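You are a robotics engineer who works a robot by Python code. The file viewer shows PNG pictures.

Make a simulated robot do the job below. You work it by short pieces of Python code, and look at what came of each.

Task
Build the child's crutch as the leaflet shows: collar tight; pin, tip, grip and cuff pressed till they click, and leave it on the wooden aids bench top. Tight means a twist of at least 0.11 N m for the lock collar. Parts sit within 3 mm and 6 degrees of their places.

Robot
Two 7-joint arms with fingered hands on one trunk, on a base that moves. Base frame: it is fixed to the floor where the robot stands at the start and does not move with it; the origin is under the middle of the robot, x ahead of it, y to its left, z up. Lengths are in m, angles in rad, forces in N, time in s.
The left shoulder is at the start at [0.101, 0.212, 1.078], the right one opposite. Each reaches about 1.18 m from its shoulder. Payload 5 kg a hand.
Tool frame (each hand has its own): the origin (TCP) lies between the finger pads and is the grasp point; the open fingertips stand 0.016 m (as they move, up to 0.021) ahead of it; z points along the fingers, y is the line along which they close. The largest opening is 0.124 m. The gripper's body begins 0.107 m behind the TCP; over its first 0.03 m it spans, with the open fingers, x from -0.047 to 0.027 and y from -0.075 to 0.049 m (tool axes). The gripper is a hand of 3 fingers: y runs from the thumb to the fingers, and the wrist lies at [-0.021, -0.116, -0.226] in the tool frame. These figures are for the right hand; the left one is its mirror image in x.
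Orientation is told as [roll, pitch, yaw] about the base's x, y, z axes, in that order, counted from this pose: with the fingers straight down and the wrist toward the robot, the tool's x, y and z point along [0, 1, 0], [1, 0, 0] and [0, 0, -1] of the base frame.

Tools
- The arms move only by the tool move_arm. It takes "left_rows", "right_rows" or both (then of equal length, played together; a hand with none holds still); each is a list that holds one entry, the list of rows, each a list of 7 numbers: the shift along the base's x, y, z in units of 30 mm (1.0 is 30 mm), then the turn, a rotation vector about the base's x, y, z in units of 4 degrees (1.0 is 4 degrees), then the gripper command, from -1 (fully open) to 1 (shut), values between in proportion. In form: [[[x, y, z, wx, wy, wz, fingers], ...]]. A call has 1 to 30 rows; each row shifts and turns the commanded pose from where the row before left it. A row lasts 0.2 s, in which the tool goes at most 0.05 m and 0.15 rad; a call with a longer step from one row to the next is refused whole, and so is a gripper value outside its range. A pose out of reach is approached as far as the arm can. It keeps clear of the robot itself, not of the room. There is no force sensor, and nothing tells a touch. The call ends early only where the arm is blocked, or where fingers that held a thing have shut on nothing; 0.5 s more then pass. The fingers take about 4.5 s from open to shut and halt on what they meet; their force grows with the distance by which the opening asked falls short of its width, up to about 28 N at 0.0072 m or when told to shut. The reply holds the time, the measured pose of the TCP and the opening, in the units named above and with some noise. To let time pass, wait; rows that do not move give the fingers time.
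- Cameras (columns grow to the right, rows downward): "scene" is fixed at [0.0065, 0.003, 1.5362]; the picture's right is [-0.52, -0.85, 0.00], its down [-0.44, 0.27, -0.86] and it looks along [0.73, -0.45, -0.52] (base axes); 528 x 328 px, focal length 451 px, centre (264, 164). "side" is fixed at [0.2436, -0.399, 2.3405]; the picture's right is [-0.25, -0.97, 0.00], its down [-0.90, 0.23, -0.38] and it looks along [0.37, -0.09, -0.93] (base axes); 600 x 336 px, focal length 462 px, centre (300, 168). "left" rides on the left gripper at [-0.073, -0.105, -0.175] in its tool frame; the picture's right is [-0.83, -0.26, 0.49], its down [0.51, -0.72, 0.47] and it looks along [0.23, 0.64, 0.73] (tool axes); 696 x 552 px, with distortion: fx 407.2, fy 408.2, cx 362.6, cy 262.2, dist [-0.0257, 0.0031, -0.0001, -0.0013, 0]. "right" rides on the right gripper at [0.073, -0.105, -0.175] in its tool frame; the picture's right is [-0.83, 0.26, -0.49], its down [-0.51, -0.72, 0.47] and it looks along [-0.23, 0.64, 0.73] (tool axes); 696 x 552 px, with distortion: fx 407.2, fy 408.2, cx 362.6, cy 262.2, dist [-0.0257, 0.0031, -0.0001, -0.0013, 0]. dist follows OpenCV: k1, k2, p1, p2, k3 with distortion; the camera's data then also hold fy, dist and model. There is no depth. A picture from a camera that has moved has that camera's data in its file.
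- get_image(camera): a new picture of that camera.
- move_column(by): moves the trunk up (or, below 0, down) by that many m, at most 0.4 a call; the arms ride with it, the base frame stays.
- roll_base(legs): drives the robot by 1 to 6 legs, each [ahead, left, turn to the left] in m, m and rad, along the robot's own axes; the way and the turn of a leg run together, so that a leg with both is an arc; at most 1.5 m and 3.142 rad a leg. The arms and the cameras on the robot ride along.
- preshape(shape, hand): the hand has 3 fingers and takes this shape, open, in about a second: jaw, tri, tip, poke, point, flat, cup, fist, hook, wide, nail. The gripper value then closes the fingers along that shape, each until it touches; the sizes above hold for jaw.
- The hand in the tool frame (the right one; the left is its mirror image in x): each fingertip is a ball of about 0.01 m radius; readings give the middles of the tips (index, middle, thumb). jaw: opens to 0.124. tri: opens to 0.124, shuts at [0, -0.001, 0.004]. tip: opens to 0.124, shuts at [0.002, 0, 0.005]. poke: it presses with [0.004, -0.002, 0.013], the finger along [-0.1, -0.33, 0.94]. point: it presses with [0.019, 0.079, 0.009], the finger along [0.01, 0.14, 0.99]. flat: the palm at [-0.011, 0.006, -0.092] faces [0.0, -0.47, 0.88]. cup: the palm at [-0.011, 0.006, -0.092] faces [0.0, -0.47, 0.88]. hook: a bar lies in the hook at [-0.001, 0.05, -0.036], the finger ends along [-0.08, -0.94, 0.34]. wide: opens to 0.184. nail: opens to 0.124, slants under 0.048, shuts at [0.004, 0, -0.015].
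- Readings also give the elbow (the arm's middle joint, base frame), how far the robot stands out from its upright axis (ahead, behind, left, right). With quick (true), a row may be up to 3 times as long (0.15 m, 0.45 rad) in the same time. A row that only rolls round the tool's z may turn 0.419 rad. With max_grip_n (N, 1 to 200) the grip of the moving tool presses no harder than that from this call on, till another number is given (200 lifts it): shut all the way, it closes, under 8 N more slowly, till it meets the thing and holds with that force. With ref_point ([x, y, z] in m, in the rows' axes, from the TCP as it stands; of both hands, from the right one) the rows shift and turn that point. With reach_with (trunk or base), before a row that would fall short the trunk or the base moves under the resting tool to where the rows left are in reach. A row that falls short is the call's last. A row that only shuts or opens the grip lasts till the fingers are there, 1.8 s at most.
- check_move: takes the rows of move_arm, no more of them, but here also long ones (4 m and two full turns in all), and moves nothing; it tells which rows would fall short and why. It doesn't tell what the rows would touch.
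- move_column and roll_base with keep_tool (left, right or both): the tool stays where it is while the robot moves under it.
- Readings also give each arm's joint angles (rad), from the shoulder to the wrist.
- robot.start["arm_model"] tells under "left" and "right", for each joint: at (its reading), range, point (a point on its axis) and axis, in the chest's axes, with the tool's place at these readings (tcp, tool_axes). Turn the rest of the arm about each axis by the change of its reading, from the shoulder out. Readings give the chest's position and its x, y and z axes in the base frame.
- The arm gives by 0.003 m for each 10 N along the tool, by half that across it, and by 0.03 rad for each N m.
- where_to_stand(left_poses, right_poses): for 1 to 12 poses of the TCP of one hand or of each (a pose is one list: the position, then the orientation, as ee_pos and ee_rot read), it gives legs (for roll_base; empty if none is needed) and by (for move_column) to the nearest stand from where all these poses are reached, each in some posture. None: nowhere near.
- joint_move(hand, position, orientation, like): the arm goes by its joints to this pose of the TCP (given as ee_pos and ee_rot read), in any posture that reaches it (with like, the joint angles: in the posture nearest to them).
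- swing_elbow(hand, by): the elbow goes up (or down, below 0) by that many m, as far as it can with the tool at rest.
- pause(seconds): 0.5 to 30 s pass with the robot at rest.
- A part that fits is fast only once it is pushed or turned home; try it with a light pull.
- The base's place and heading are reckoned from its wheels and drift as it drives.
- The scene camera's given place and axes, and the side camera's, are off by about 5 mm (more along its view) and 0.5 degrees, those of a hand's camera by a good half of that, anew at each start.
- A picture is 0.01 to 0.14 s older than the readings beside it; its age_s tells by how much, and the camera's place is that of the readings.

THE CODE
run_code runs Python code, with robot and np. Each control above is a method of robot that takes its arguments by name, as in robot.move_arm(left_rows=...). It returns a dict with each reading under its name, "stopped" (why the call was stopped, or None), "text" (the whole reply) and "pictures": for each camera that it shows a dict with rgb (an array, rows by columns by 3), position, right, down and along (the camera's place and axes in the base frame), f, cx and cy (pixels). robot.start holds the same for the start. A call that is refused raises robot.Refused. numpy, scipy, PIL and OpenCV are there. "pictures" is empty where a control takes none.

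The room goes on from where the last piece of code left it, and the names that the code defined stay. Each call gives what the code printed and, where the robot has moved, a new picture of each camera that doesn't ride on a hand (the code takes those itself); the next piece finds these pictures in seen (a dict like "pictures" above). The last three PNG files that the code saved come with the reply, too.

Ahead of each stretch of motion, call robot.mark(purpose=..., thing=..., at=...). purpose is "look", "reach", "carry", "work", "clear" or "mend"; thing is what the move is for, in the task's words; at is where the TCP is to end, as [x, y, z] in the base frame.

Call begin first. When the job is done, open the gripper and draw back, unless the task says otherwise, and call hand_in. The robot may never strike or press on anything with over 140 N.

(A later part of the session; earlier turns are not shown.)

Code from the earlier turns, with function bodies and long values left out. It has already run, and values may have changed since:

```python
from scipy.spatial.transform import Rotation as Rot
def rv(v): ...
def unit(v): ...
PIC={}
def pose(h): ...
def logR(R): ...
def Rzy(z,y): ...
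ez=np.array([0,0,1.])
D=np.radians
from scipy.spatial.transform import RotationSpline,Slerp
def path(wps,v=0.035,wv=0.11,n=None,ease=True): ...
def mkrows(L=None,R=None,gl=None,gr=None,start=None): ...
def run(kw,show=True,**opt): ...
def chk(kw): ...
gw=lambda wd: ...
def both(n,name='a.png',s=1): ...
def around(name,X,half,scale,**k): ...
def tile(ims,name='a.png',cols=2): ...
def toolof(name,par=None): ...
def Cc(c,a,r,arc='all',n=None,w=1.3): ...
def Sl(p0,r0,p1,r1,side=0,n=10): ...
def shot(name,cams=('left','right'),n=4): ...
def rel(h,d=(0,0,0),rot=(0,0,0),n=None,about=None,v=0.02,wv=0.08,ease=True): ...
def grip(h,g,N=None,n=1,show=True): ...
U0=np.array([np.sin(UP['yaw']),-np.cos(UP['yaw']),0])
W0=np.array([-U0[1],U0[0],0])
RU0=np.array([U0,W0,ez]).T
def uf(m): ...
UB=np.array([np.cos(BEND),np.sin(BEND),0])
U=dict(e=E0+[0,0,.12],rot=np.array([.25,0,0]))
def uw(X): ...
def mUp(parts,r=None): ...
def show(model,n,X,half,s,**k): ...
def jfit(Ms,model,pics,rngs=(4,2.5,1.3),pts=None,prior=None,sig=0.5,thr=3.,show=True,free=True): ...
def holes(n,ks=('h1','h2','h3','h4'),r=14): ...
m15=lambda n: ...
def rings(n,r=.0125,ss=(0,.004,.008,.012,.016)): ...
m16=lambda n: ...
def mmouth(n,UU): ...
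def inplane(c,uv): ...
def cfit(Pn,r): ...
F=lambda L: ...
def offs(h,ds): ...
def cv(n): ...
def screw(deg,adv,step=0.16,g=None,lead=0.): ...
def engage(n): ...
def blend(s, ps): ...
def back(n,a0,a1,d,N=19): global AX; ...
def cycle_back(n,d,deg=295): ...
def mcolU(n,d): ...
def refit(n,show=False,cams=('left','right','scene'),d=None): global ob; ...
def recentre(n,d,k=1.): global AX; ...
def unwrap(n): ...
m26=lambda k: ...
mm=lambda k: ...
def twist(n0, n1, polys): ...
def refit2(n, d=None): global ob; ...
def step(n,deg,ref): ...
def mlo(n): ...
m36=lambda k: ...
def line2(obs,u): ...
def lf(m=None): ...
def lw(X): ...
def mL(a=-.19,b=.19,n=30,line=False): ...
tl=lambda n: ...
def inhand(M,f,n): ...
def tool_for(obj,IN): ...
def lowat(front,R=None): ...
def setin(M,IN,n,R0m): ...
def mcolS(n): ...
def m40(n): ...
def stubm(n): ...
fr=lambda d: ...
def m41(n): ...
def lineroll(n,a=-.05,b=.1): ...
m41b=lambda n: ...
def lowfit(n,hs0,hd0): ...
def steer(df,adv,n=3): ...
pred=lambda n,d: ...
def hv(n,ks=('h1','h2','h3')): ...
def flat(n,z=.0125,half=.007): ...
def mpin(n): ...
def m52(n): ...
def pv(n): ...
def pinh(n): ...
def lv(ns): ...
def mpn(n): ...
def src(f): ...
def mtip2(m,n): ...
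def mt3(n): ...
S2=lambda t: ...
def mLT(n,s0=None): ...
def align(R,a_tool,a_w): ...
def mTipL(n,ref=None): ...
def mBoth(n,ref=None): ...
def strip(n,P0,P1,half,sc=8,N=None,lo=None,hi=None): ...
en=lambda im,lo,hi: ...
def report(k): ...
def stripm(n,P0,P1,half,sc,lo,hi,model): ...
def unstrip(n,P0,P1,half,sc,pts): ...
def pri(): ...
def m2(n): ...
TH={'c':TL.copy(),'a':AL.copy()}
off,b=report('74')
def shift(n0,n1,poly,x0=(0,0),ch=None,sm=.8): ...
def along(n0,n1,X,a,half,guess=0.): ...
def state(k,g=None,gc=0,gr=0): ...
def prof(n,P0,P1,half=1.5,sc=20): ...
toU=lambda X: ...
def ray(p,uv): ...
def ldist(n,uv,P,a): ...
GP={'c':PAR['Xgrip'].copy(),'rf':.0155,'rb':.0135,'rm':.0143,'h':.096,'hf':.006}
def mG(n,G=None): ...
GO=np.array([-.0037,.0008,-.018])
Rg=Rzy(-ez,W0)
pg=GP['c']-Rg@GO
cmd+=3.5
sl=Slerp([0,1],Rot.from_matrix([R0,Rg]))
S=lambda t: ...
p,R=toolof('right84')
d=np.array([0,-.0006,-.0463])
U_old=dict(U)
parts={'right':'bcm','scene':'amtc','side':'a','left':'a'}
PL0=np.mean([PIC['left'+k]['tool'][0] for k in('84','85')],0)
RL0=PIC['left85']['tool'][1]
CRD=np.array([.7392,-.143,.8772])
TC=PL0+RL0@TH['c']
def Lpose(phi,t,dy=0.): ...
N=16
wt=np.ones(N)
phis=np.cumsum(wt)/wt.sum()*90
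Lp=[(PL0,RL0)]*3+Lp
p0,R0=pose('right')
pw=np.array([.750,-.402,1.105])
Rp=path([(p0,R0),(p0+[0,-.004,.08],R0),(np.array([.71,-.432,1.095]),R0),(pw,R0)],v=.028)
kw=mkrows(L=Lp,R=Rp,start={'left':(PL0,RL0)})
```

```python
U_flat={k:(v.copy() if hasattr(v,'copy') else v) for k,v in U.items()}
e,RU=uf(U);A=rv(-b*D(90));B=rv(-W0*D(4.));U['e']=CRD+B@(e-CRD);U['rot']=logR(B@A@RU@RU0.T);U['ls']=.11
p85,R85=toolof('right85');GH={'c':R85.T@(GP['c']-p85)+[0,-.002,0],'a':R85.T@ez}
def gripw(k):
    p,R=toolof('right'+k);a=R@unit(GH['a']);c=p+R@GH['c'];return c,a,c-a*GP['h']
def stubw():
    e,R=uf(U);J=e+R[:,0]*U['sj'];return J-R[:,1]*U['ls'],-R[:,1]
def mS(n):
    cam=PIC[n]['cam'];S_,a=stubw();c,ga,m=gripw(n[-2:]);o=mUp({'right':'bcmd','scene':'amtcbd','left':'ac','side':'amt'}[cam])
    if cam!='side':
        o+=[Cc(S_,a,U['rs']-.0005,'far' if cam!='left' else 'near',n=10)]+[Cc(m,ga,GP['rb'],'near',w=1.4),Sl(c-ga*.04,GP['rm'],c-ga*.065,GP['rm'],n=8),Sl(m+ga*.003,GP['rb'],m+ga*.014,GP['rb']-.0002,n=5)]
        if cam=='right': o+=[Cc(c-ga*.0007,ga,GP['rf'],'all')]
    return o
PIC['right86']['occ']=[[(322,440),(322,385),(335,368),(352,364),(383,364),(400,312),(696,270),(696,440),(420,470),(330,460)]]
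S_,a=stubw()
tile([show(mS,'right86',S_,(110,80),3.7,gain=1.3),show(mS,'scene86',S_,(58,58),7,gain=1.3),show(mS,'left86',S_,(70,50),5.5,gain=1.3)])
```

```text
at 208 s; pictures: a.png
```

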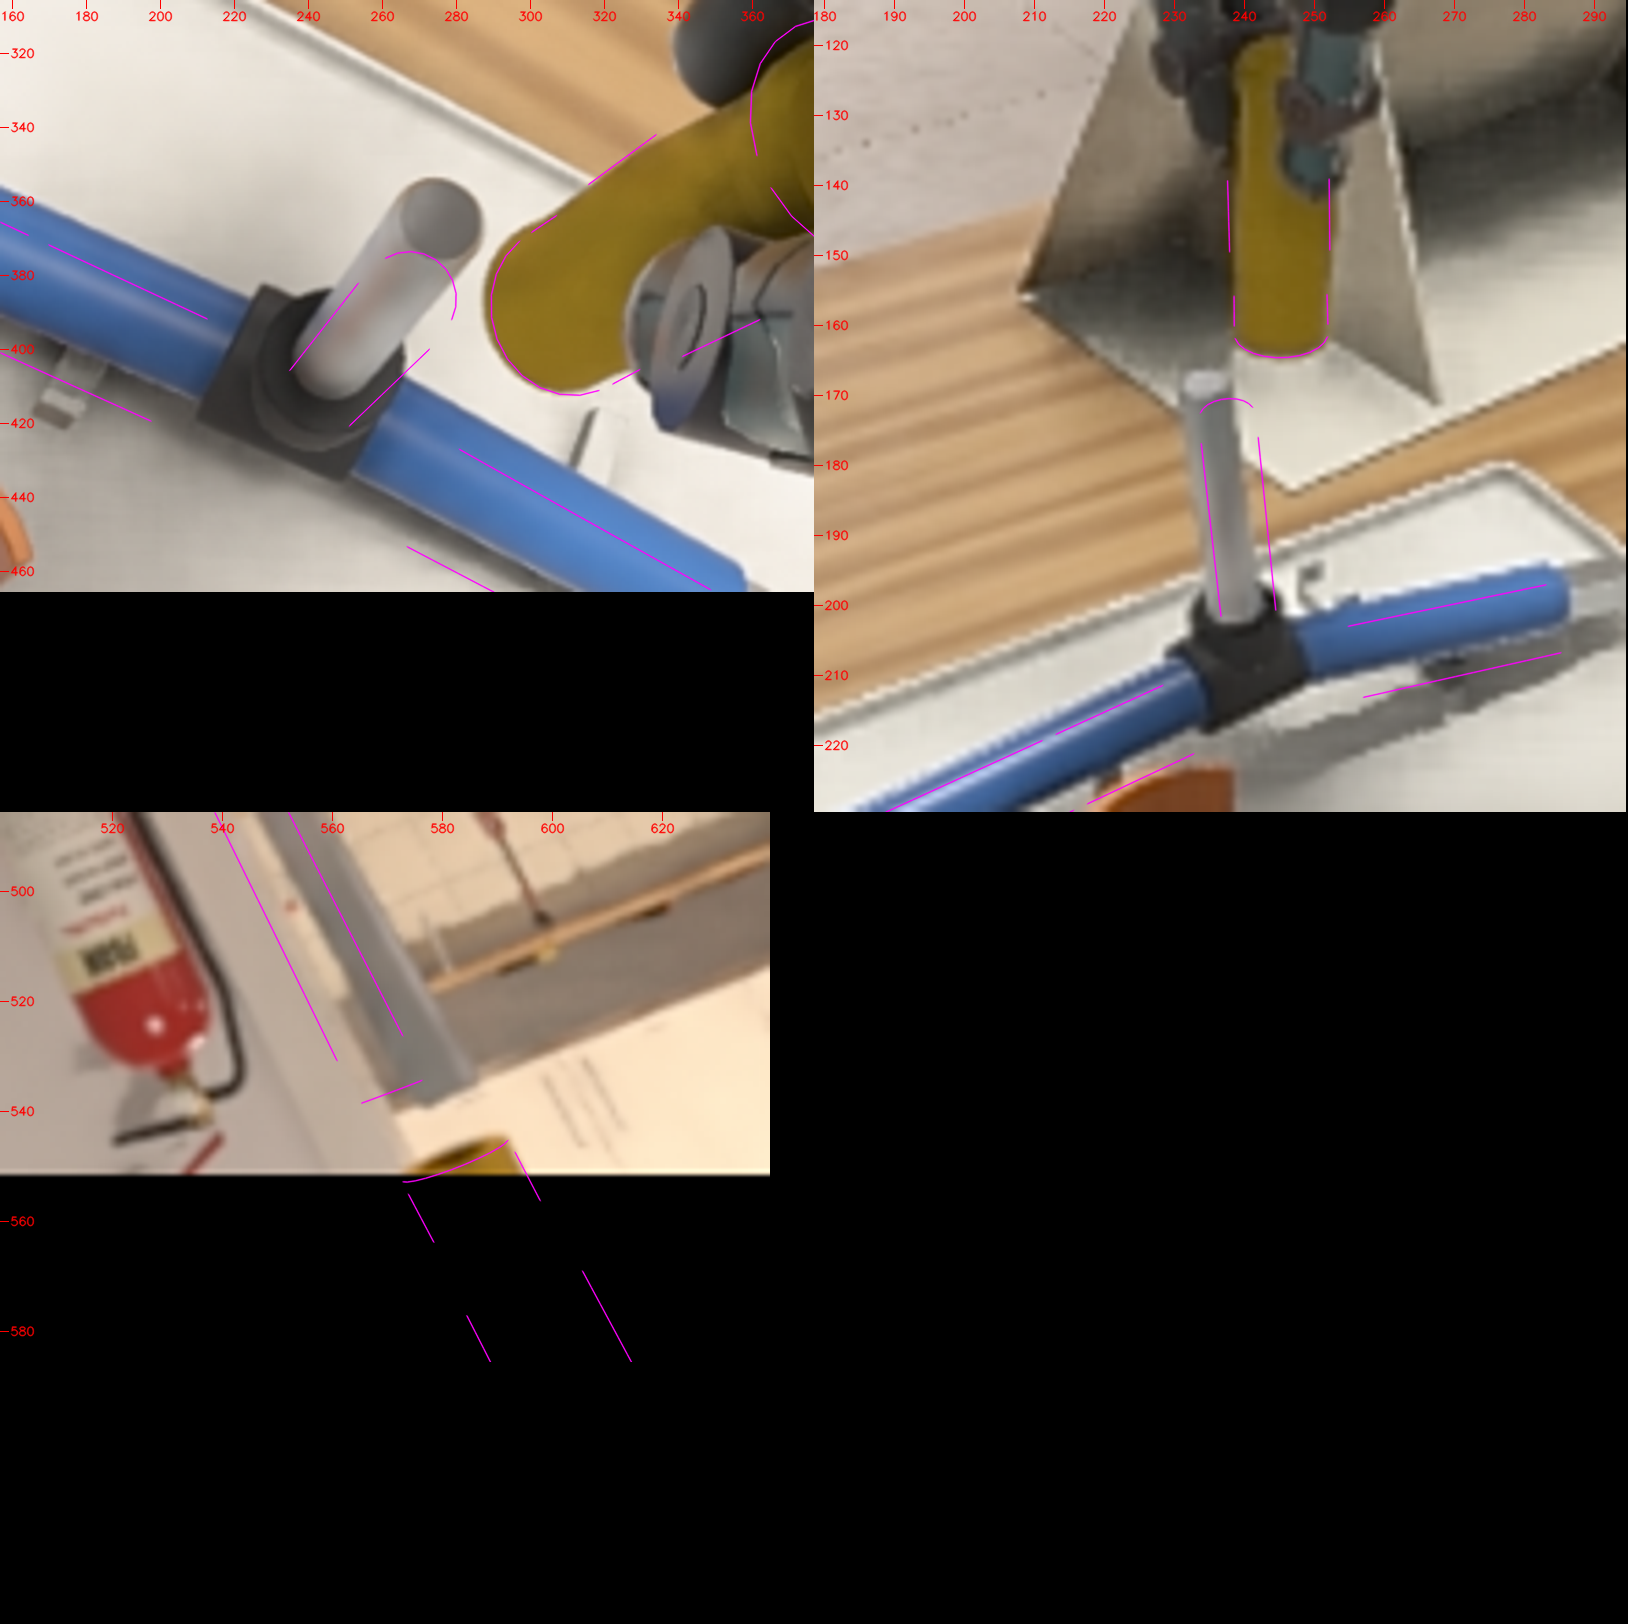

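```python
pts=lambda:[('right86',stubw()[0],np.array([275.5,365.2]),.5),('scene86',stubw()[0],np.array([234.5,167.9]),.4),('left86',stubw()[0],np.array([580.,537]),1.)]
Ue=U['e'].copy();Ur=U['rot'].copy()
jfit([(U,['e','rot'])],mS,['right86','scene86','left86'],rngs=(0,),pts=pts,prior=lambda:np.r_[(U['e']-Ue-[.005,0,0])/.001,(U['rot']-Ur)/[.01,.01,.05]],show=False)
GH0={k:v.copy() for k,v in GH.items()}
gpr=lambda:np.r_[(GH['c']-GH0['c'])/.002,(GH['a']-GH0['a'])/.04,(np.linalg.norm(GH['a'])-1)/.001,(U['ls']-.11)/.002]
jfit([(U,['e','rot','ls']),(GH,['c','a'])],mS,['right86','scene86','left86','side86'],rngs=(4,2.5,1.5,1.3),pts=pts,prior=gpr)
S_,a=stubw();c,ga,m=gripw('86');print('stub',S_,a,'mouth',m,ga)
e,RU=uf(U);J=uw([.28,0,0]);ub=RU@UB;print('cradle',uw([.032,0,0]),CRD,'J',J,'pad',J+ub*.088,'peg',J+ub*.165)
tile([show(mS,'right86',S_-ez*.03,(135,100),3,gain=1.3),show(mS,'scene86',S_+U0*.03-ez*.02,(58,50),7,gain=1.3),show(mS,'left86',S_-ez*.1,(100,70),4,gain=1.3),show(mS,'scene86',uw([0,0,0]),(40,28),10,gain=1.3)])
```

```text
right86 66/148 0.22 | scene86 156/176 0.29 | left86 64/108 0.45 | side86 69/72 0.23 | pts [0.6 0.5 0.7]
  e [ 741.2 -112.1  874.2]+-[0.6 0.5 0.7]  rot [-157.5 1570.4  -66.9]+-[3.2 5.9 3.8]  ls 114.1+-[0.7]  c [ -6.1  -0.3 -15.7]+-[0.5 0.7 0.9]  a [ -39.4   -6.2 -999.2]+-[4.3 5.9 1. ]  n_right86 [-0.9 -0.7 -0.5 -0.2  0.8  0.3]  n_left86 [-0.1  0.   0.6 -1.1 -0.2 -0.3]
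stub [ 0.7575 -0.3799  1.0137] [0.0018 0.0929 0.9957] mouth [ 0.7507 -0.404   1.0256] [-0.0062 -0.0432  0.999 ]
cradle [ 0.743  -0.1439  0.8771] [ 0.7392 -0.143   0.8772] J [ 0.7573 -0.3905  0.9001] pad [ 0.7622 -0.4771  0.8853] peg [ 0.7664 -0.5528  0.8723]
at 208 s; pictures: a.png
```

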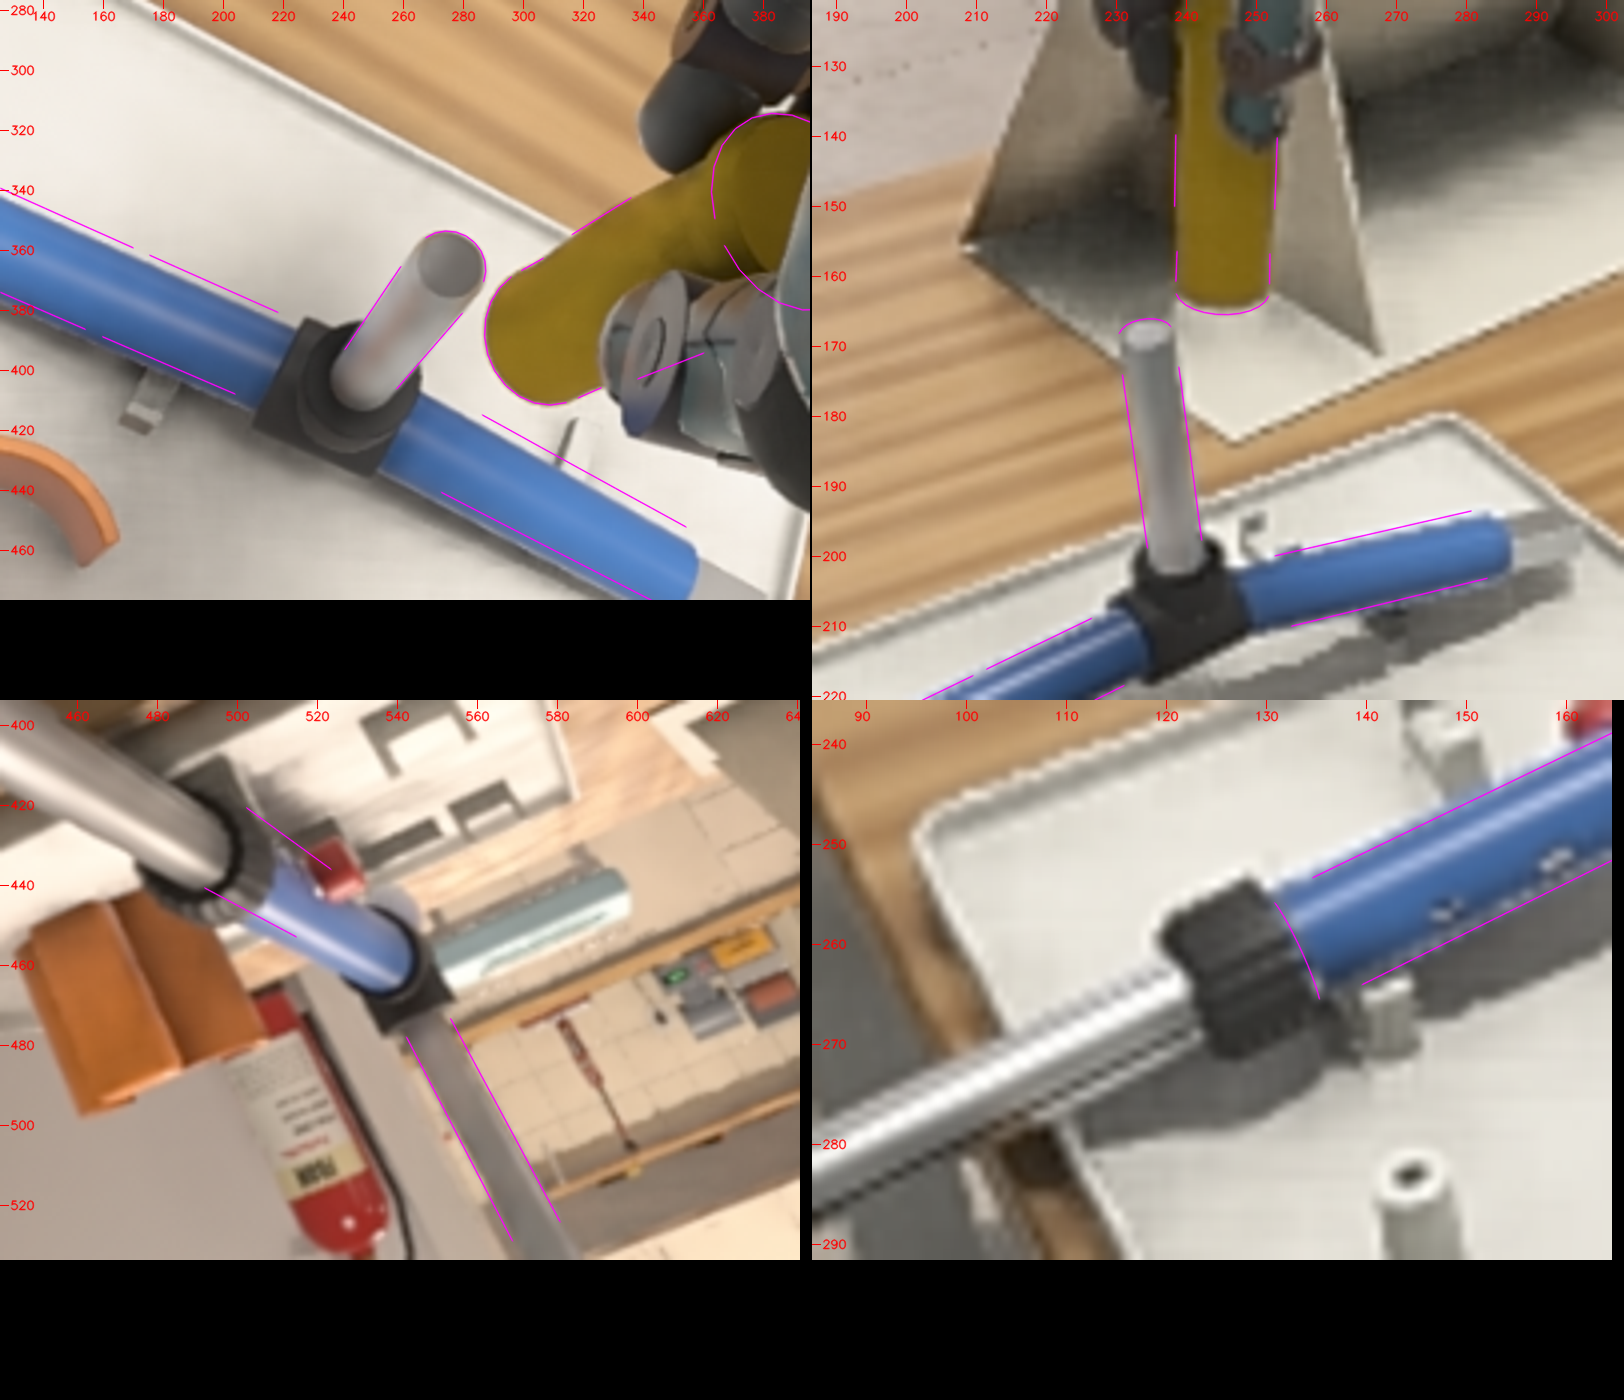

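```python
def pr2():
    e,R=uf(U);J=e+R[:,0]*.28
    return np.r_[gpr(),ldist('right86',[(130,360.5),(200,392.5)],e,R[:,0])/.0007,ldist('right86',[(330,457.5)],J,R@UB)/.0007]
jfit([(U,['e','rot','ls'])],lambda n:mS(n) if n!='right86' else [],['right86','scene86','left86','side86'],rngs=(0,),pts=pts,prior=lambda:np.r_[pr2()*3,(U['e']-[.742,-.112,.876])/.002],show=False)
jfit([(U,['e','rot','ls']),(GH,['c','a'])],mS,['right86','scene86','left86','side86'],rngs=(3,2.5,1.5,1.3),pts=pts,prior=gpr)
S_,a=stubw();c,ga,m=gripw('86');print('stub',S_,a,'mouth',m,ga)
e,RU=uf(U);J=uw([.28,0,0]);ub=RU@UB;print('cradle',uw([.032,0,0]),CRD,'J',J,'pad',J+ub*.088,'peg',J+ub*.165)
tile([show(mS,'right86',S_-ez*.03,(135,100),3,gain=1.3),show(mS,'scene86',S_+U0*.03-ez*.02,(58,50),7,gain=1.3),show(mS,'left86',S_-ez*.1,(100,70),4,gain=1.3),show(mS,'scene86',uw([0,0,0]),(40,28),10,gain=1.3)])
```

```text
right86 113/148 0.19 | scene86 163/176 0.33 | left86 70/108 0.32 | side86 71/72 0.14 | pts [0.6 0.5 1.3]
  e [ 739.1 -111.4  878.2]+-[0.5 0.5 0.6]  rot [-151.9 1602.3  -65.4]+-[2.1 2.9 2.9]  ls 111.3+-[0.6]  c [ -6.2  -0.2 -15.9]+-[0.4 0.7 0.8]  a [ -40.6   -3.4 -999.2]+-[4.1 5.9 1. ]  n_right86 [-0.3 -0.9 -0.7 -0.3 -0.2 -0.5]  n_left86 [-0.5  0.1  0.3 -0.7  0.1 -0.4]
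stub [ 0.7583 -0.3801  1.0133] [0.0335 0.0886 0.9955] mouth [ 0.7512 -0.4041  1.0255] [-0.0044 -0.0442  0.999 ]
cradle [ 0.7409 -0.1432  0.8809] [ 0.7392 -0.143   0.8772] J [ 0.7546 -0.3899  0.9024] pad [ 0.7585 -0.4765  0.8871] peg [ 0.762  -0.5522  0.8738]
at 208 s; pictures: a.png
```

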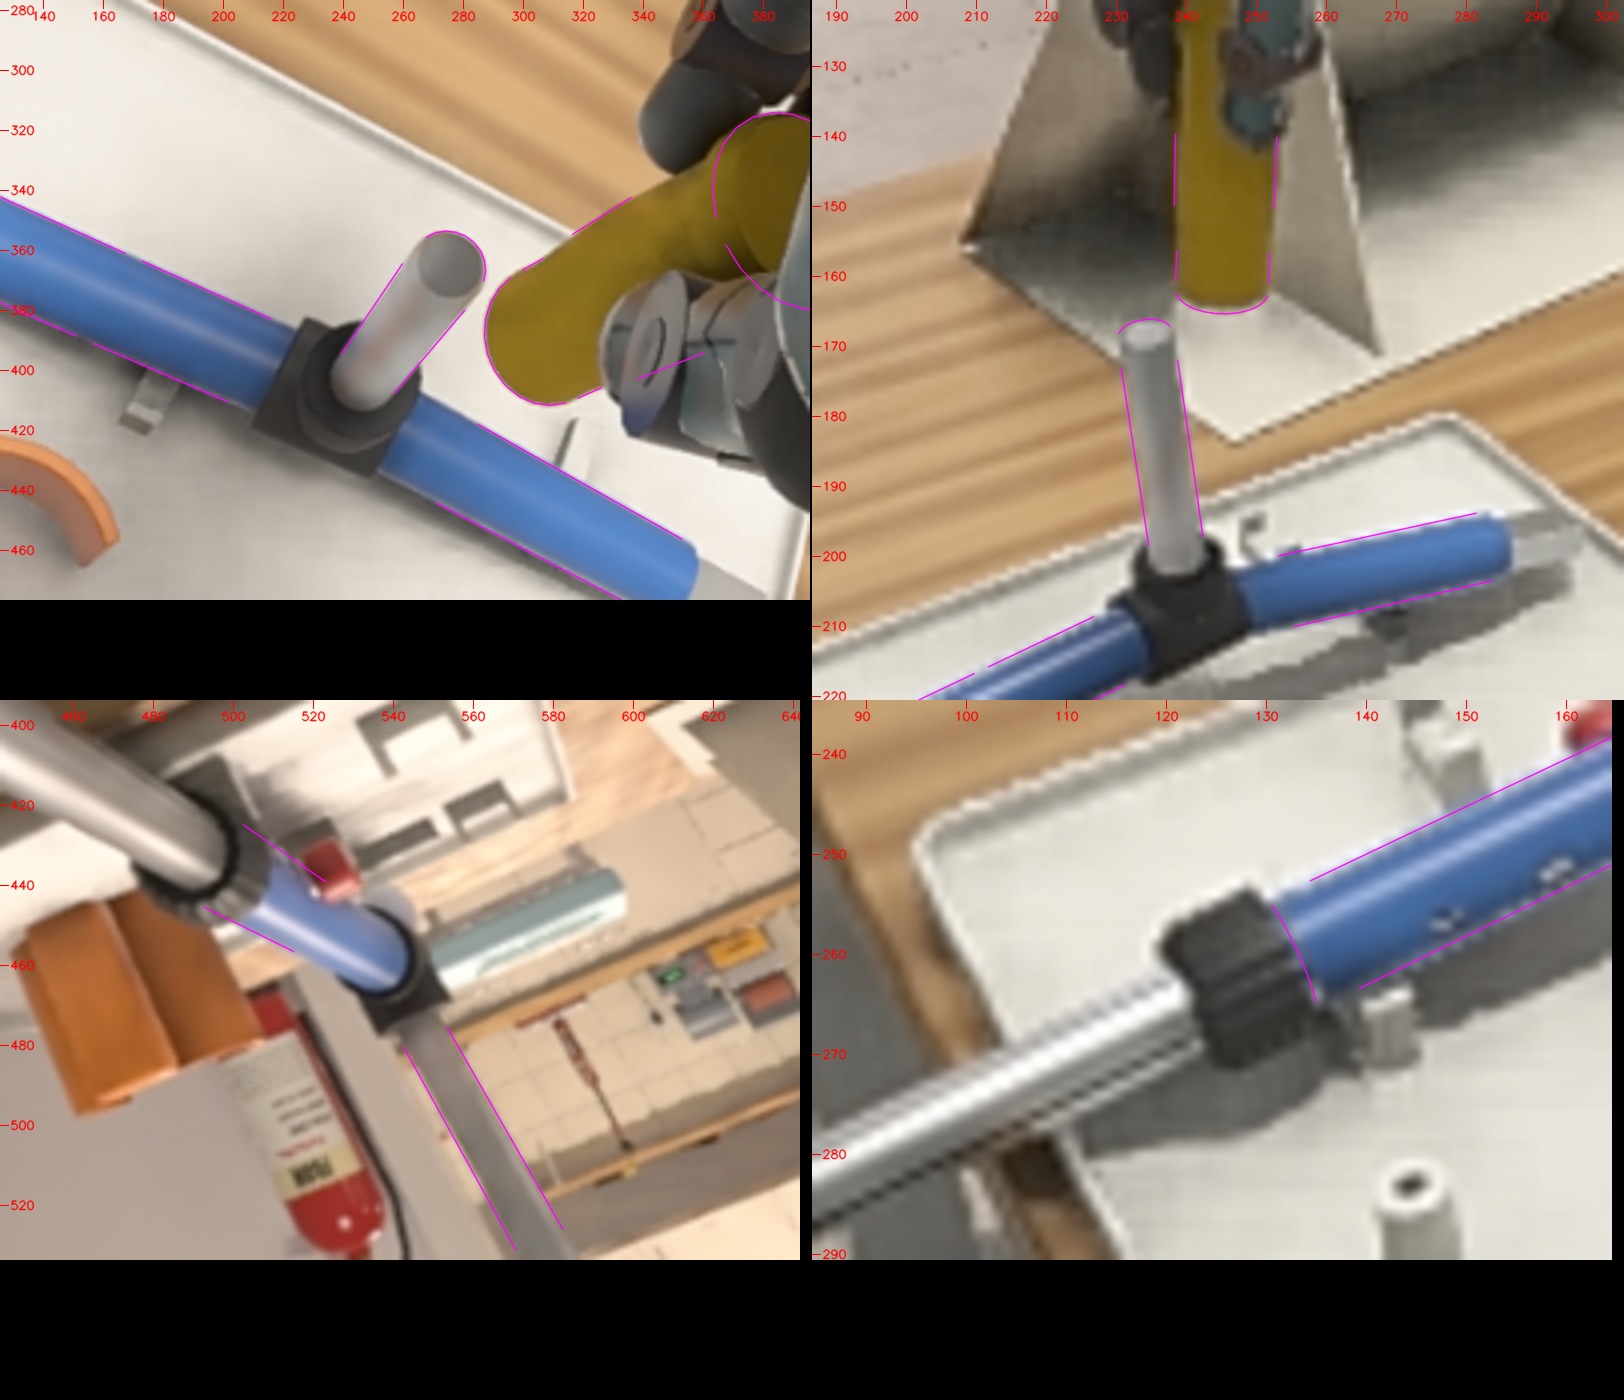

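```python
RIM=uw([-.03,0,0]);pl,Rl=toolof('left86');TCn=pl+Rl@TH['c'];ax_=unit(RIM-TCn)
A=rv(ax_*D(2.));B=rv(W0*D(1.55));Bs=rv(W0*D(1.4))
pl0,Rl0=pose('left');plt=RIM+B@(TCn+A@(pl-TCn)-RIM)+(pl0-pl);Rlt=B@A@Rl0;print(plt-pl0)
S2=RIM+Bs@A@(S_-RIM);a2=Bs@A@a;print(S2,a2)
p,R=toolof('right86');Rn=align(R,unit(GH['a']),a2);MT=GH['c']-unit(GH['a'])*GP['h'];pn=S2+a2*.007-Rn@MT
p0,R0=pose('right');pt=pn+(p0-p);Rt=Rn@R.T@R0
robot.mark(purpose='carry',thing='grip',at=list(map(float,pt)))
Rp=path([(p0,R0),(pt+ez*.009+(p0-pt)*[.15,.15,0],rv(logR(Rt@R0.T)*.85)@R0),(pt,Rt)],n=6)
run(mkrows(L=path([(pl0,Rl0),(plt,Rlt)],n=3),R=Rp),max_grip_n=200)
shot('87',cams=('left','right','side','scene'),n=8);PIC['right87']['occ']=PIC['right86']['occ']
e,RU=uf(U);U['e']=RIM+Bs@A@(e-RIM);U['rot']=logR(Bs@A@RU@RU0.T);S_,a=stubw()
def showS(k):
    tile([show(mS,'right'+k,S_-ez*.03,(135,100),3,gain=1.3),show(mS,'scene'+k,S_+U0*.03-ez*.02,(58,50),7,gain=1.3),show(mS,'left'+k,S_-ez*.02,(50,35),8,gain=1.3),show(mS,'scene'+k,uw([0,0,0]),(40,28),10,gain=1.3)])
showS('87')
```

```text
[-0.0001  0.0005  0.007 ]
[ 0.7547 -0.3836  1.0059] [-0.0001  0.0622  0.9981]
t 210.2 stopped: None
left [0.7279, 0.1688, 0.8581] [-2.659, 1.492, -1.04] w 0.0274 q [1.018, 1.026, -0.764, 1.225, 2.201, -1.347, 1.403] elb [0.2649, 0.3885, 1.0661]
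right [0.7549, -0.3732, 1.0896] [-0.107, 0.005, 0.048] w 0.0198 q [1.506, 0.693, -0.864, 2.0, 0.754, -1.758, 0.827] elb [0.44, -0.7145, 1.1171]
left joints allow a turn about the tool's z of : [2.793, -0.873]
right joints allow a turn about the tool's z of : [2.094, -3.84]
at 210 s; pictures: scene, side, a.png
```

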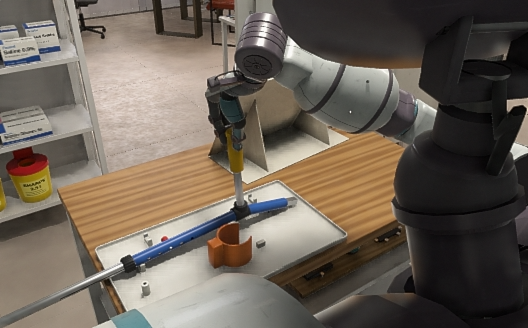

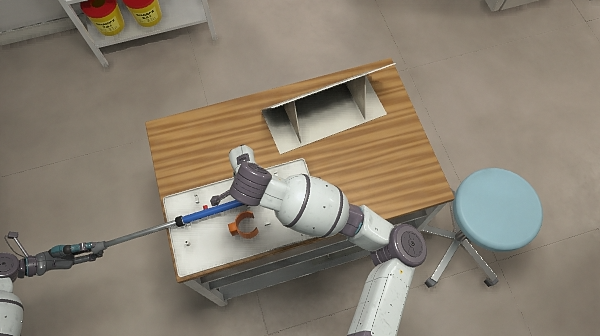

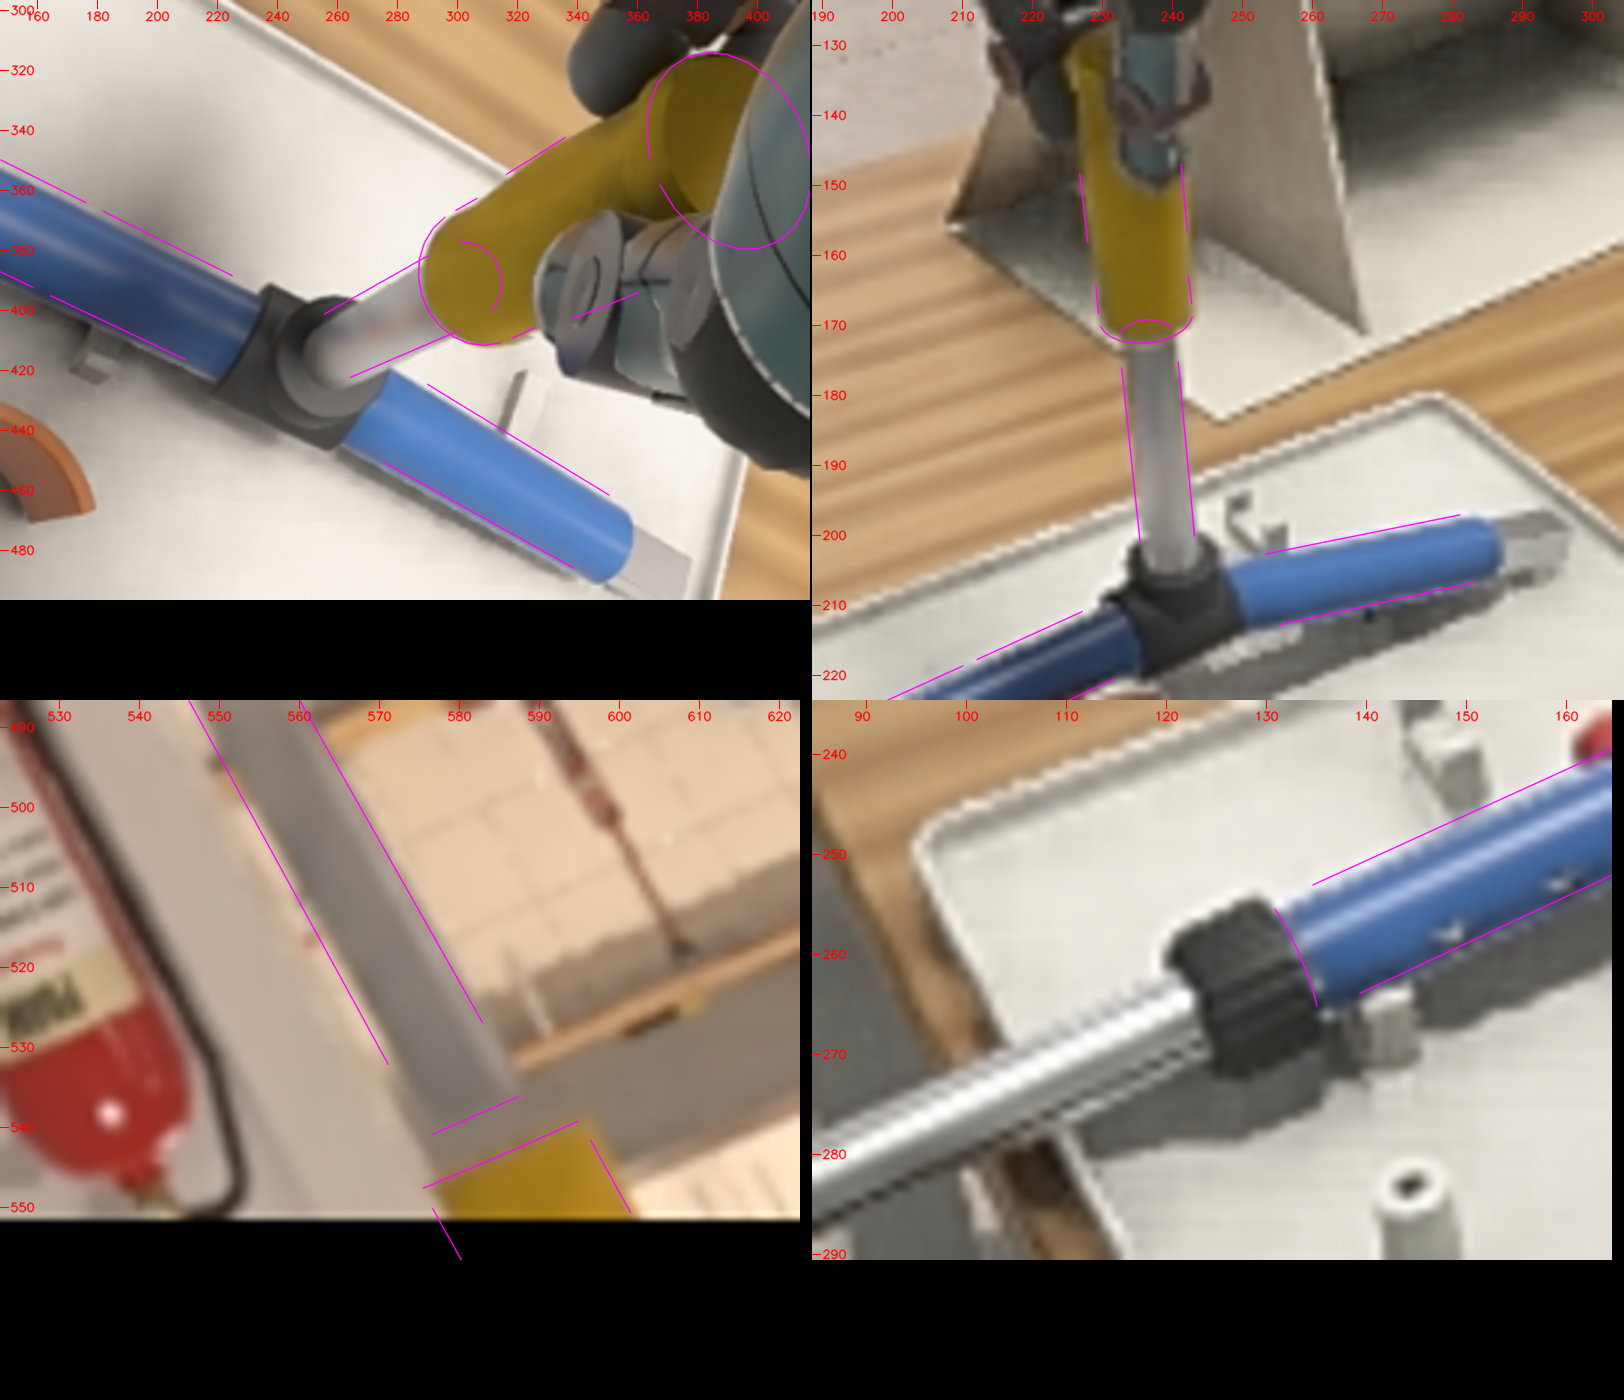

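```python
def mS2(n):
    cam=PIC[n]['cam'];S_,a=stubw();c,ga,m=gripw(n[-2:]);o=mUp({'right':'bmd','scene':'amtbd','left':'a','side':'amt'}[cam])
    if cam!='side':
        t0={'right':.02,'scene':.008,'left':.003}[cam]
        o+=[Sl(S_-a*t0,U['rs'],S_-a*.08,U['rs'],n=16),Sl(m+ga*.002,GP['rb'],m+ga*.014,GP['rb']-.0002,n=8)]
        if cam!='left': o+=[Cc(m,ga,GP['rb'],'near',w=1.4),Sl(c-ga*.045,GP['rm'],c-ga*.065,GP['rm'],n=8)]
        if cam=='right': o+=[Cc(c-ga*.0007,ga,GP['rf'],'all')]
    return o
GH0={k:v.copy() for k,v in GH.items()}
gpr=lambda:np.r_[(GH['c']-GH0['c'])/.001,(GH['a']-GH0['a'])/.015,(np.linalg.norm(GH['a'])-1)/.001]
U['e']=U['e']+[-.001,-.001,-.001]
jfit([(U,['e','rot']),(GH,['c','a'])],mS2,['right87','scene87','left87','side87'],rngs=(3.5,2.5,1.5,1.3),prior=gpr,thr=2)
def repS(k):
    S_,a=stubw();c,ga,m=gripw(k);o=S_-m;print('stub-mouth ax %.1f'%(-o@a*1e3),'lat',((o-a*(o@a))*1e3).round(1),'ang',np.cross(ga,a).round(3),'a',a)
    e,RU=uf(U);J=uw([.28,0,0]);ub=RU@UB;print('cradle',uw([.032,0,0]),'J',J,'pad',J+ub*.088,'peg',J+ub*.165);return o,a,ga,m
o,a,ga,m=repS('87');S_,a=stubw()
tile([stripm('right87',S_-a*.1,S_+a*.07,32,12,30,230,mS2),stripm('scene87',S_-a*.1,S_+a*.07,11,22,30,230,mS2),stripm('left87',S_-a*.1,S_+a*.025,15,16,80,200,mS2)],cols=1)
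```

```text
right87 120/156 0.18 | scene87 178/184 0.26 | left87 69/88 0.15 | side87 68/72 0.12
  e [ 738.3 -113.   875.4]+-[0.5 0.5 0.7]  rot [-135.4 1586.2  -49.9]+-[2.2 4.  3.4]  c [ -6.2   0.4 -16.4]+-[0.3 0.5 0.7]  a [ -29.5    4.3 -999.6]+-[3.3 4.1 1. ]  n_right87 [ 0.4  0.4 -0.1  0.7 -0.3 -0.4]  n_left87 [-0.4 -0.  -0.2  0.2 -0.1 -0.7]
stub-mouth ax 7.5 lat [ 0.1  0.4 -0. ] ang [ 0.01   0.012 -0.001] a [0.0173 0.0682 0.9975]
cradle [ 0.7401 -0.1449  0.8775] J [ 0.7536 -0.3919  0.8942] pad [ 0.7578 -0.4782  0.8772] peg [ 0.7615 -0.5536  0.8623]
at 210 s; pictures: none, as the robot has not moved
```

```python
p0,R0=pose('right');p,R=toolof('right87');A=rv(np.cross(ga,a));lat=o-a*(o@a);m0=m+(p0-p)
pa=m0+A@(p0-m0)+lat;Ra=A@R0;aS=a.copy();M87=m.copy();S87=S_.copy();J87=uw([.28,0,0])
robot.mark(purpose='work',thing='grip',at=list(map(float,pa-a*.095)))
run(mkrows(R=[(pa-a*s,Ra) for s in (.002,.0055,.0085,.012,.018,.026)]));cg=26
shot('88',cams=('left','right','scene'),n=6)
def stateG(k,g=None):
    PIC['right'+k]['occ']=PIC['right86']['occ'];Ue=U['e'].copy();Ur=U['rot'].copy()
    def mm(n):
        cam=PIC[n]['cam'];c,ga,m=gripw(k);o=mUp({'right':'bm','scene':'amtbd'}[cam])+[Sl(m+ga*.002,GP['rb'],m+ga*.014,GP['rb']-.0002,n=8),Cc(m,ga,GP['rb'],'near',w=1.4),Sl(c-ga*.045,GP['rm'],c-ga*.065,GP['rm'],n=8)]
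        return o+([Cc(c-ga*.0007,ga,GP['rf'],'all')] if cam=='right' else [])
    G0={k_:v.copy() for k_,v in GH.items()}
    jfit([(U,['e','rot']),(GH,['c','a'])],mm,['right'+k,'scene'+k],rngs=(4,2.5,1.5),prior=lambda:np.r_[(GH['c']-G0['c'])/.002,(GH['a']-G0['a'])/.02,(np.linalg.norm(GH['a'])-1)/.001,(U['e']-Ue)/.002,(U['rot']-Ur)/.01],thr=2,show=False)
    S_,a=stubw();c,ga,m=gripw(k);print('cmd',cg,'hand moved %.1f'%((toolof('right87')[0]-toolof('right'+k)[0])@aS*1e3),'depth %.1f'%((S_-m)@a*1e3),'in hand',(GH['c']*1e3).round(1),GH['a'].round(3),'J moved',((uw([.28,0,0])-J87)*1e3).round(1),'ang',np.cross(ga,a).round(3),'foot in L',shift('left87','left'+k,[(360,310),(372,322),(384,325),(384,355),(362,355)]).round(2))
    tile([show(mm,'right'+k,m,(70,70),4,gain=1.3),show(mm,'scene'+k,m,(35,35),8,gain=1.3),around('left'+k,m,(35,35),8,gain=1.3)],cols=3)
stateG('88')
```

```text
t 211.7 stopped: None
right [0.7561, -0.3754, 1.064] [-0.092, 0.015, 0.048] w 0.0198 q [1.463, 0.705, -0.864, 1.998, 0.744, -1.717, 0.829] elb [0.4286, -0.7198, 1.1026]
right joints allow a turn about the tool's z of : [2.094, -3.84]
cmd 26 hand moved 25.9 depth 18.8 in hand [ -5.7  -0.1 -16.5] [-0.028 -0.002 -1.   ] J moved [-0.4  1.4  0.3] ang [-0.003  0.007 -0.   ] foot in L [0.01 0.04]
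at 212 s; pictures: scene, side, a.png
```

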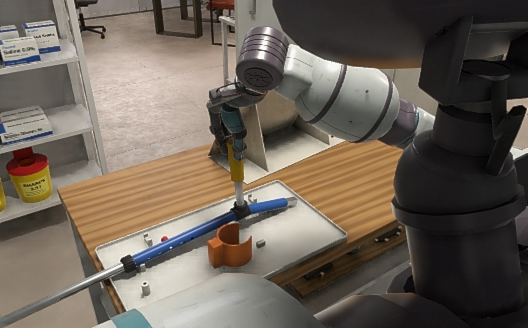

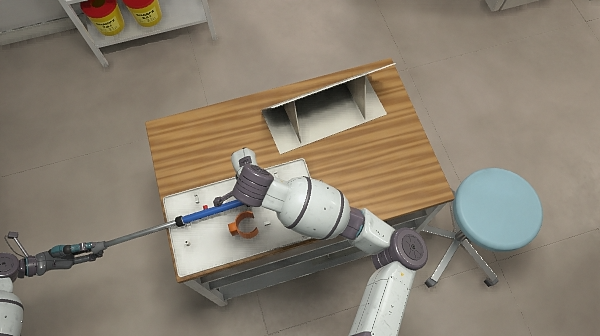

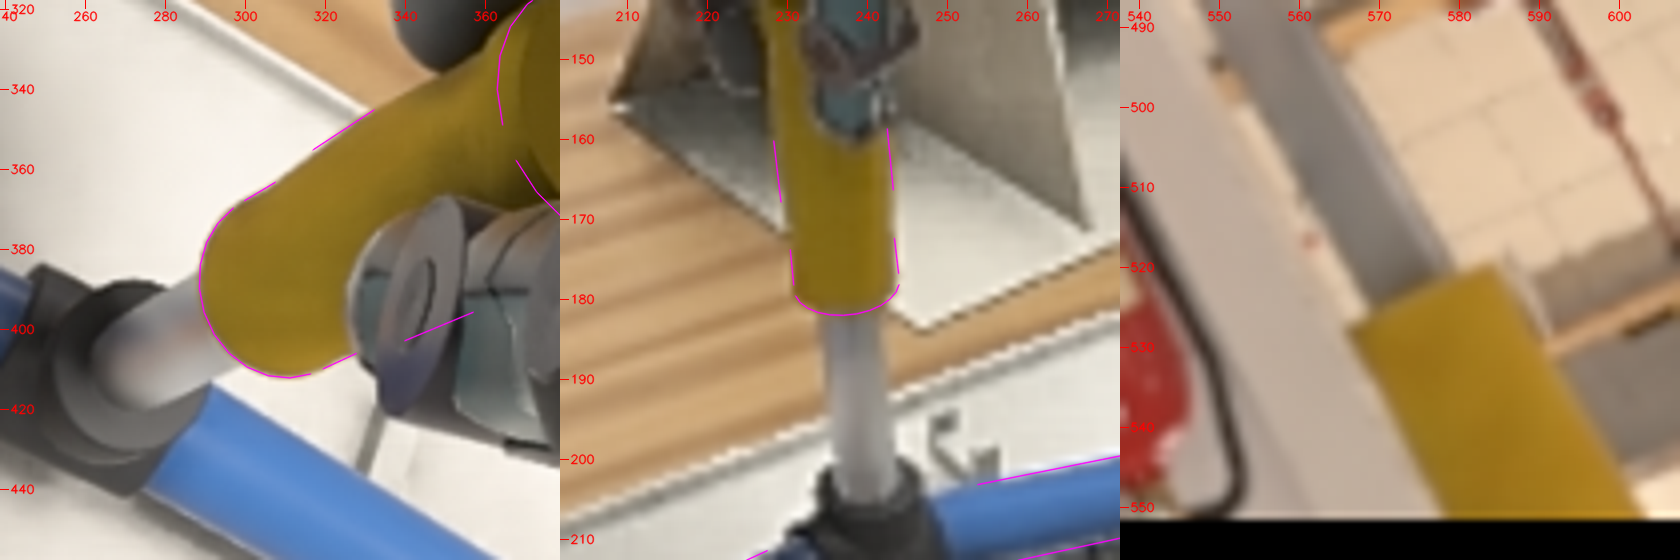

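```python
run(mkrows(R=offs('right',[-aS*s for s in (.006,.015,.025,.035,.044,.051,.056)])));cg+=56
shot('89',cams=('left','right','scene'),n=6);stateG('89')
```

```text
t 213.6 stopped: None
right [0.7546, -0.3789, 1.0093] [-0.092, 0.015, 0.048] w 0.0198 q [1.386, 0.728, -0.897, 1.998, 0.682, -1.635, 0.841] elb [0.4084, -0.7264, 1.0852]
right joints allow a turn about the tool's z of : [1.92, -3.84]
cmd 82 hand moved 81.5 depth 74.9 in hand [ -5.   -0.9 -16.7] [-0.024 -0.008 -1.   ] J moved [-1.2  1.5  1.1] ang [ 0.     0.014 -0.001] foot in L [-0.38  0.26]
at 214 s; pictures: scene, side, a.png
```

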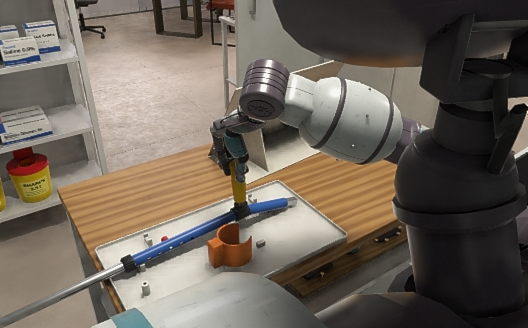

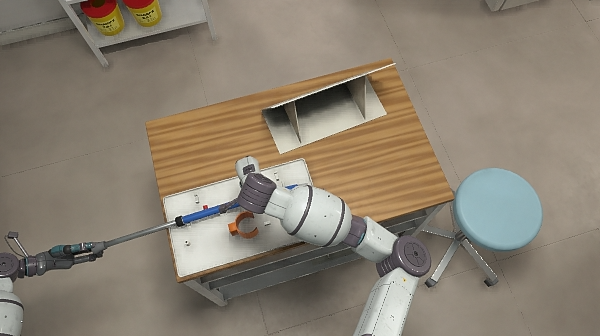

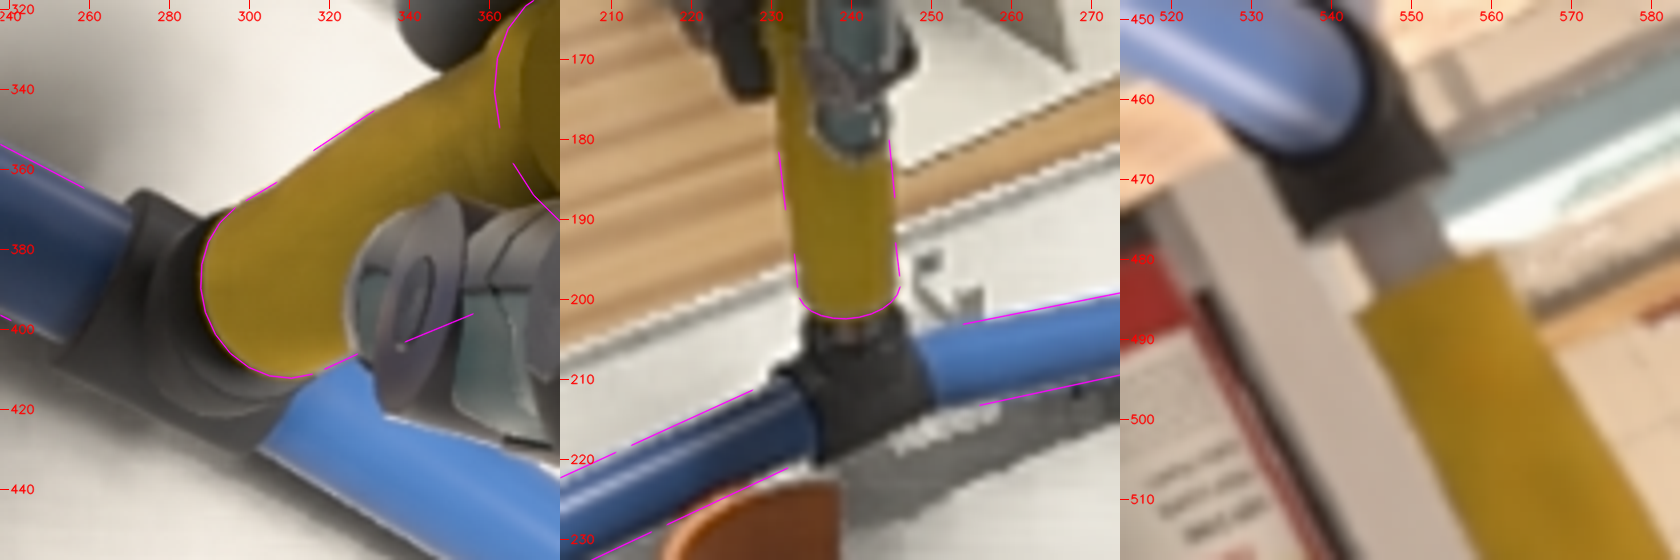

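```python
run(mkrows(R=offs('right',[-aS*s+np.array([.0008,0,0]) for s in (.004,.008,.012,.015,.018)])));cg+=18
shot('90',cams=('left','right','scene'),n=6);stateG('90')
```

```text
t 215.1 stopped: None
right [0.755, -0.3791, 0.9957] [-0.092, 0.013, 0.048] w 0.0195 q [1.363, 0.73, -0.902, 1.993, 0.661, -1.613, 0.843] elb [0.4026, -0.7274, 1.0742]
right joints allow a turn about the tool's z of : [1.92, -3.84]
cmd 100 hand moved 95.7 depth 88.1 in hand [ -4.8  -2.2 -17.5] [-0.01  -0.014 -1.   ] J moved [-1.   1.5  0.8] ang [ 0.014  0.023 -0.002] foot in L [-0.62  0.65]
at 215 s; pictures: scene, side, a.png
```

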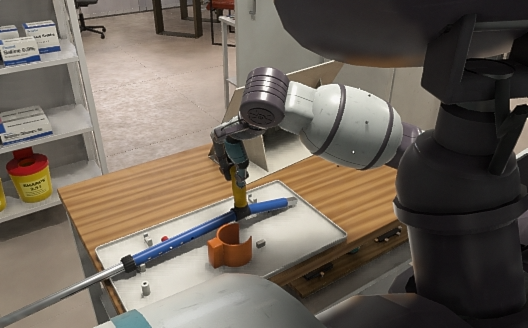

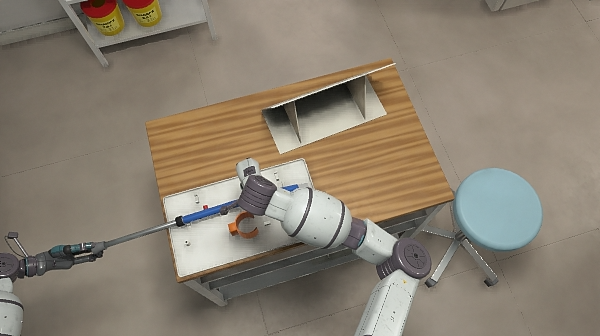

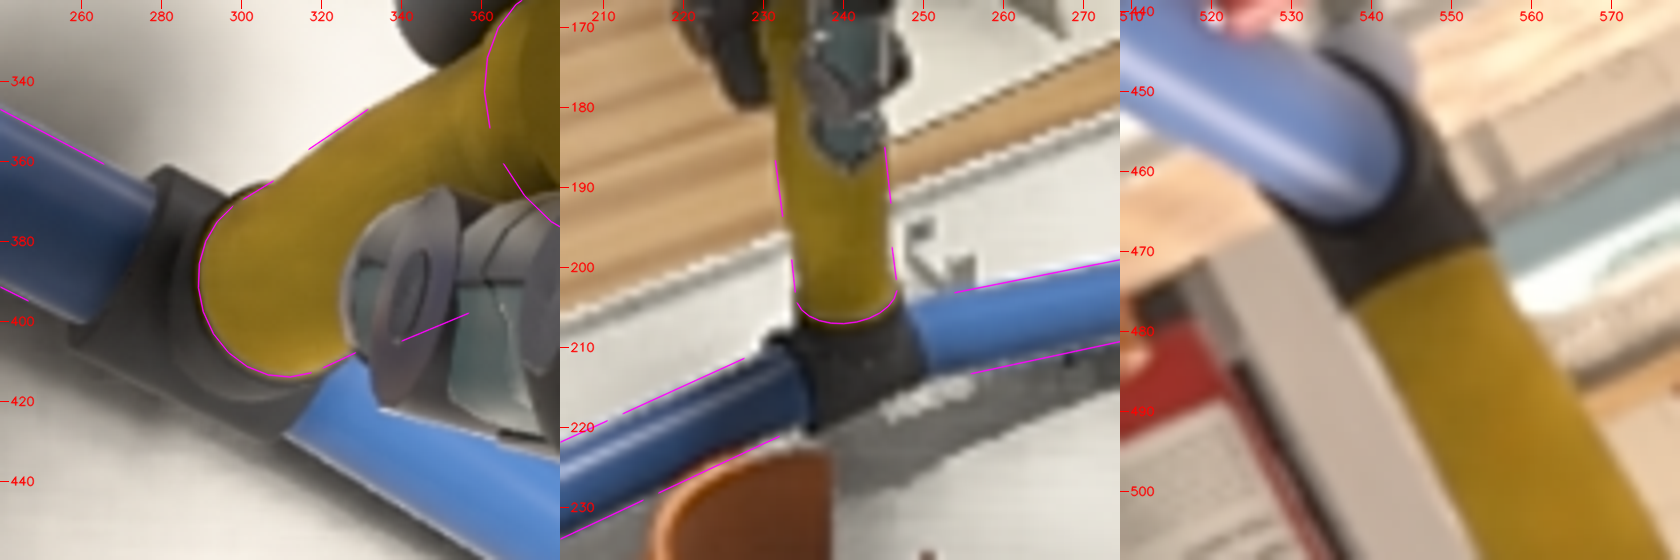

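```python
run(mkrows(R=offs('right',[-aS*s for s in (.003,.0055,.007)])));cg+=7
shot('91',cams=('left','right','scene'),n=6);stateG('91')
def gapG(k0,k):
    e,R=uf(U);J=uw([.28,0,0]);a=-R[:,1]
    print('scene: grip edge',along('scene'+k0,'scene'+k,J+a*.023-W0*.014,-a,(4,3)),'tube',along('scene'+k0,'scene'+k,uw([.245,0,0]),-a,(4,8)),'| left: grip edge',along('left'+k0,'left'+k,J+a*.024-U0*.014,-a,(4,4)),'boss',along('left'+k0,'left'+k,uw([.262,-.012,0]),-a,(5,3)))
gapG('90','91')
```

```text
t 216.0 stopped: None
right [0.7557, -0.38, 0.9938] [-0.089, 0.01, 0.049] w 0.0187 q [1.36, 0.731, -0.902, 1.993, 0.656, -1.609, 0.843] elb [0.4033, -0.7292, 1.0738]
right joints allow a turn about the tool's z of : [1.92, -3.84]
cmd 107 hand moved 96.2 depth 87.7 in hand [ -4.   -2.2 -18.3] [-0.008 -0.012 -1.   ] J moved [-0.8  1.3  0.7] ang [ 0.017  0.026 -0.002] foot in L [-1.24  0.79]
scene: grip edge (0.18, -0.02) tube (-0.01, -0.06) | left: grip edge (0.32, 0.16) boss (0.41, 0.5)
at 216 s; pictures: scene, side, a.png
```

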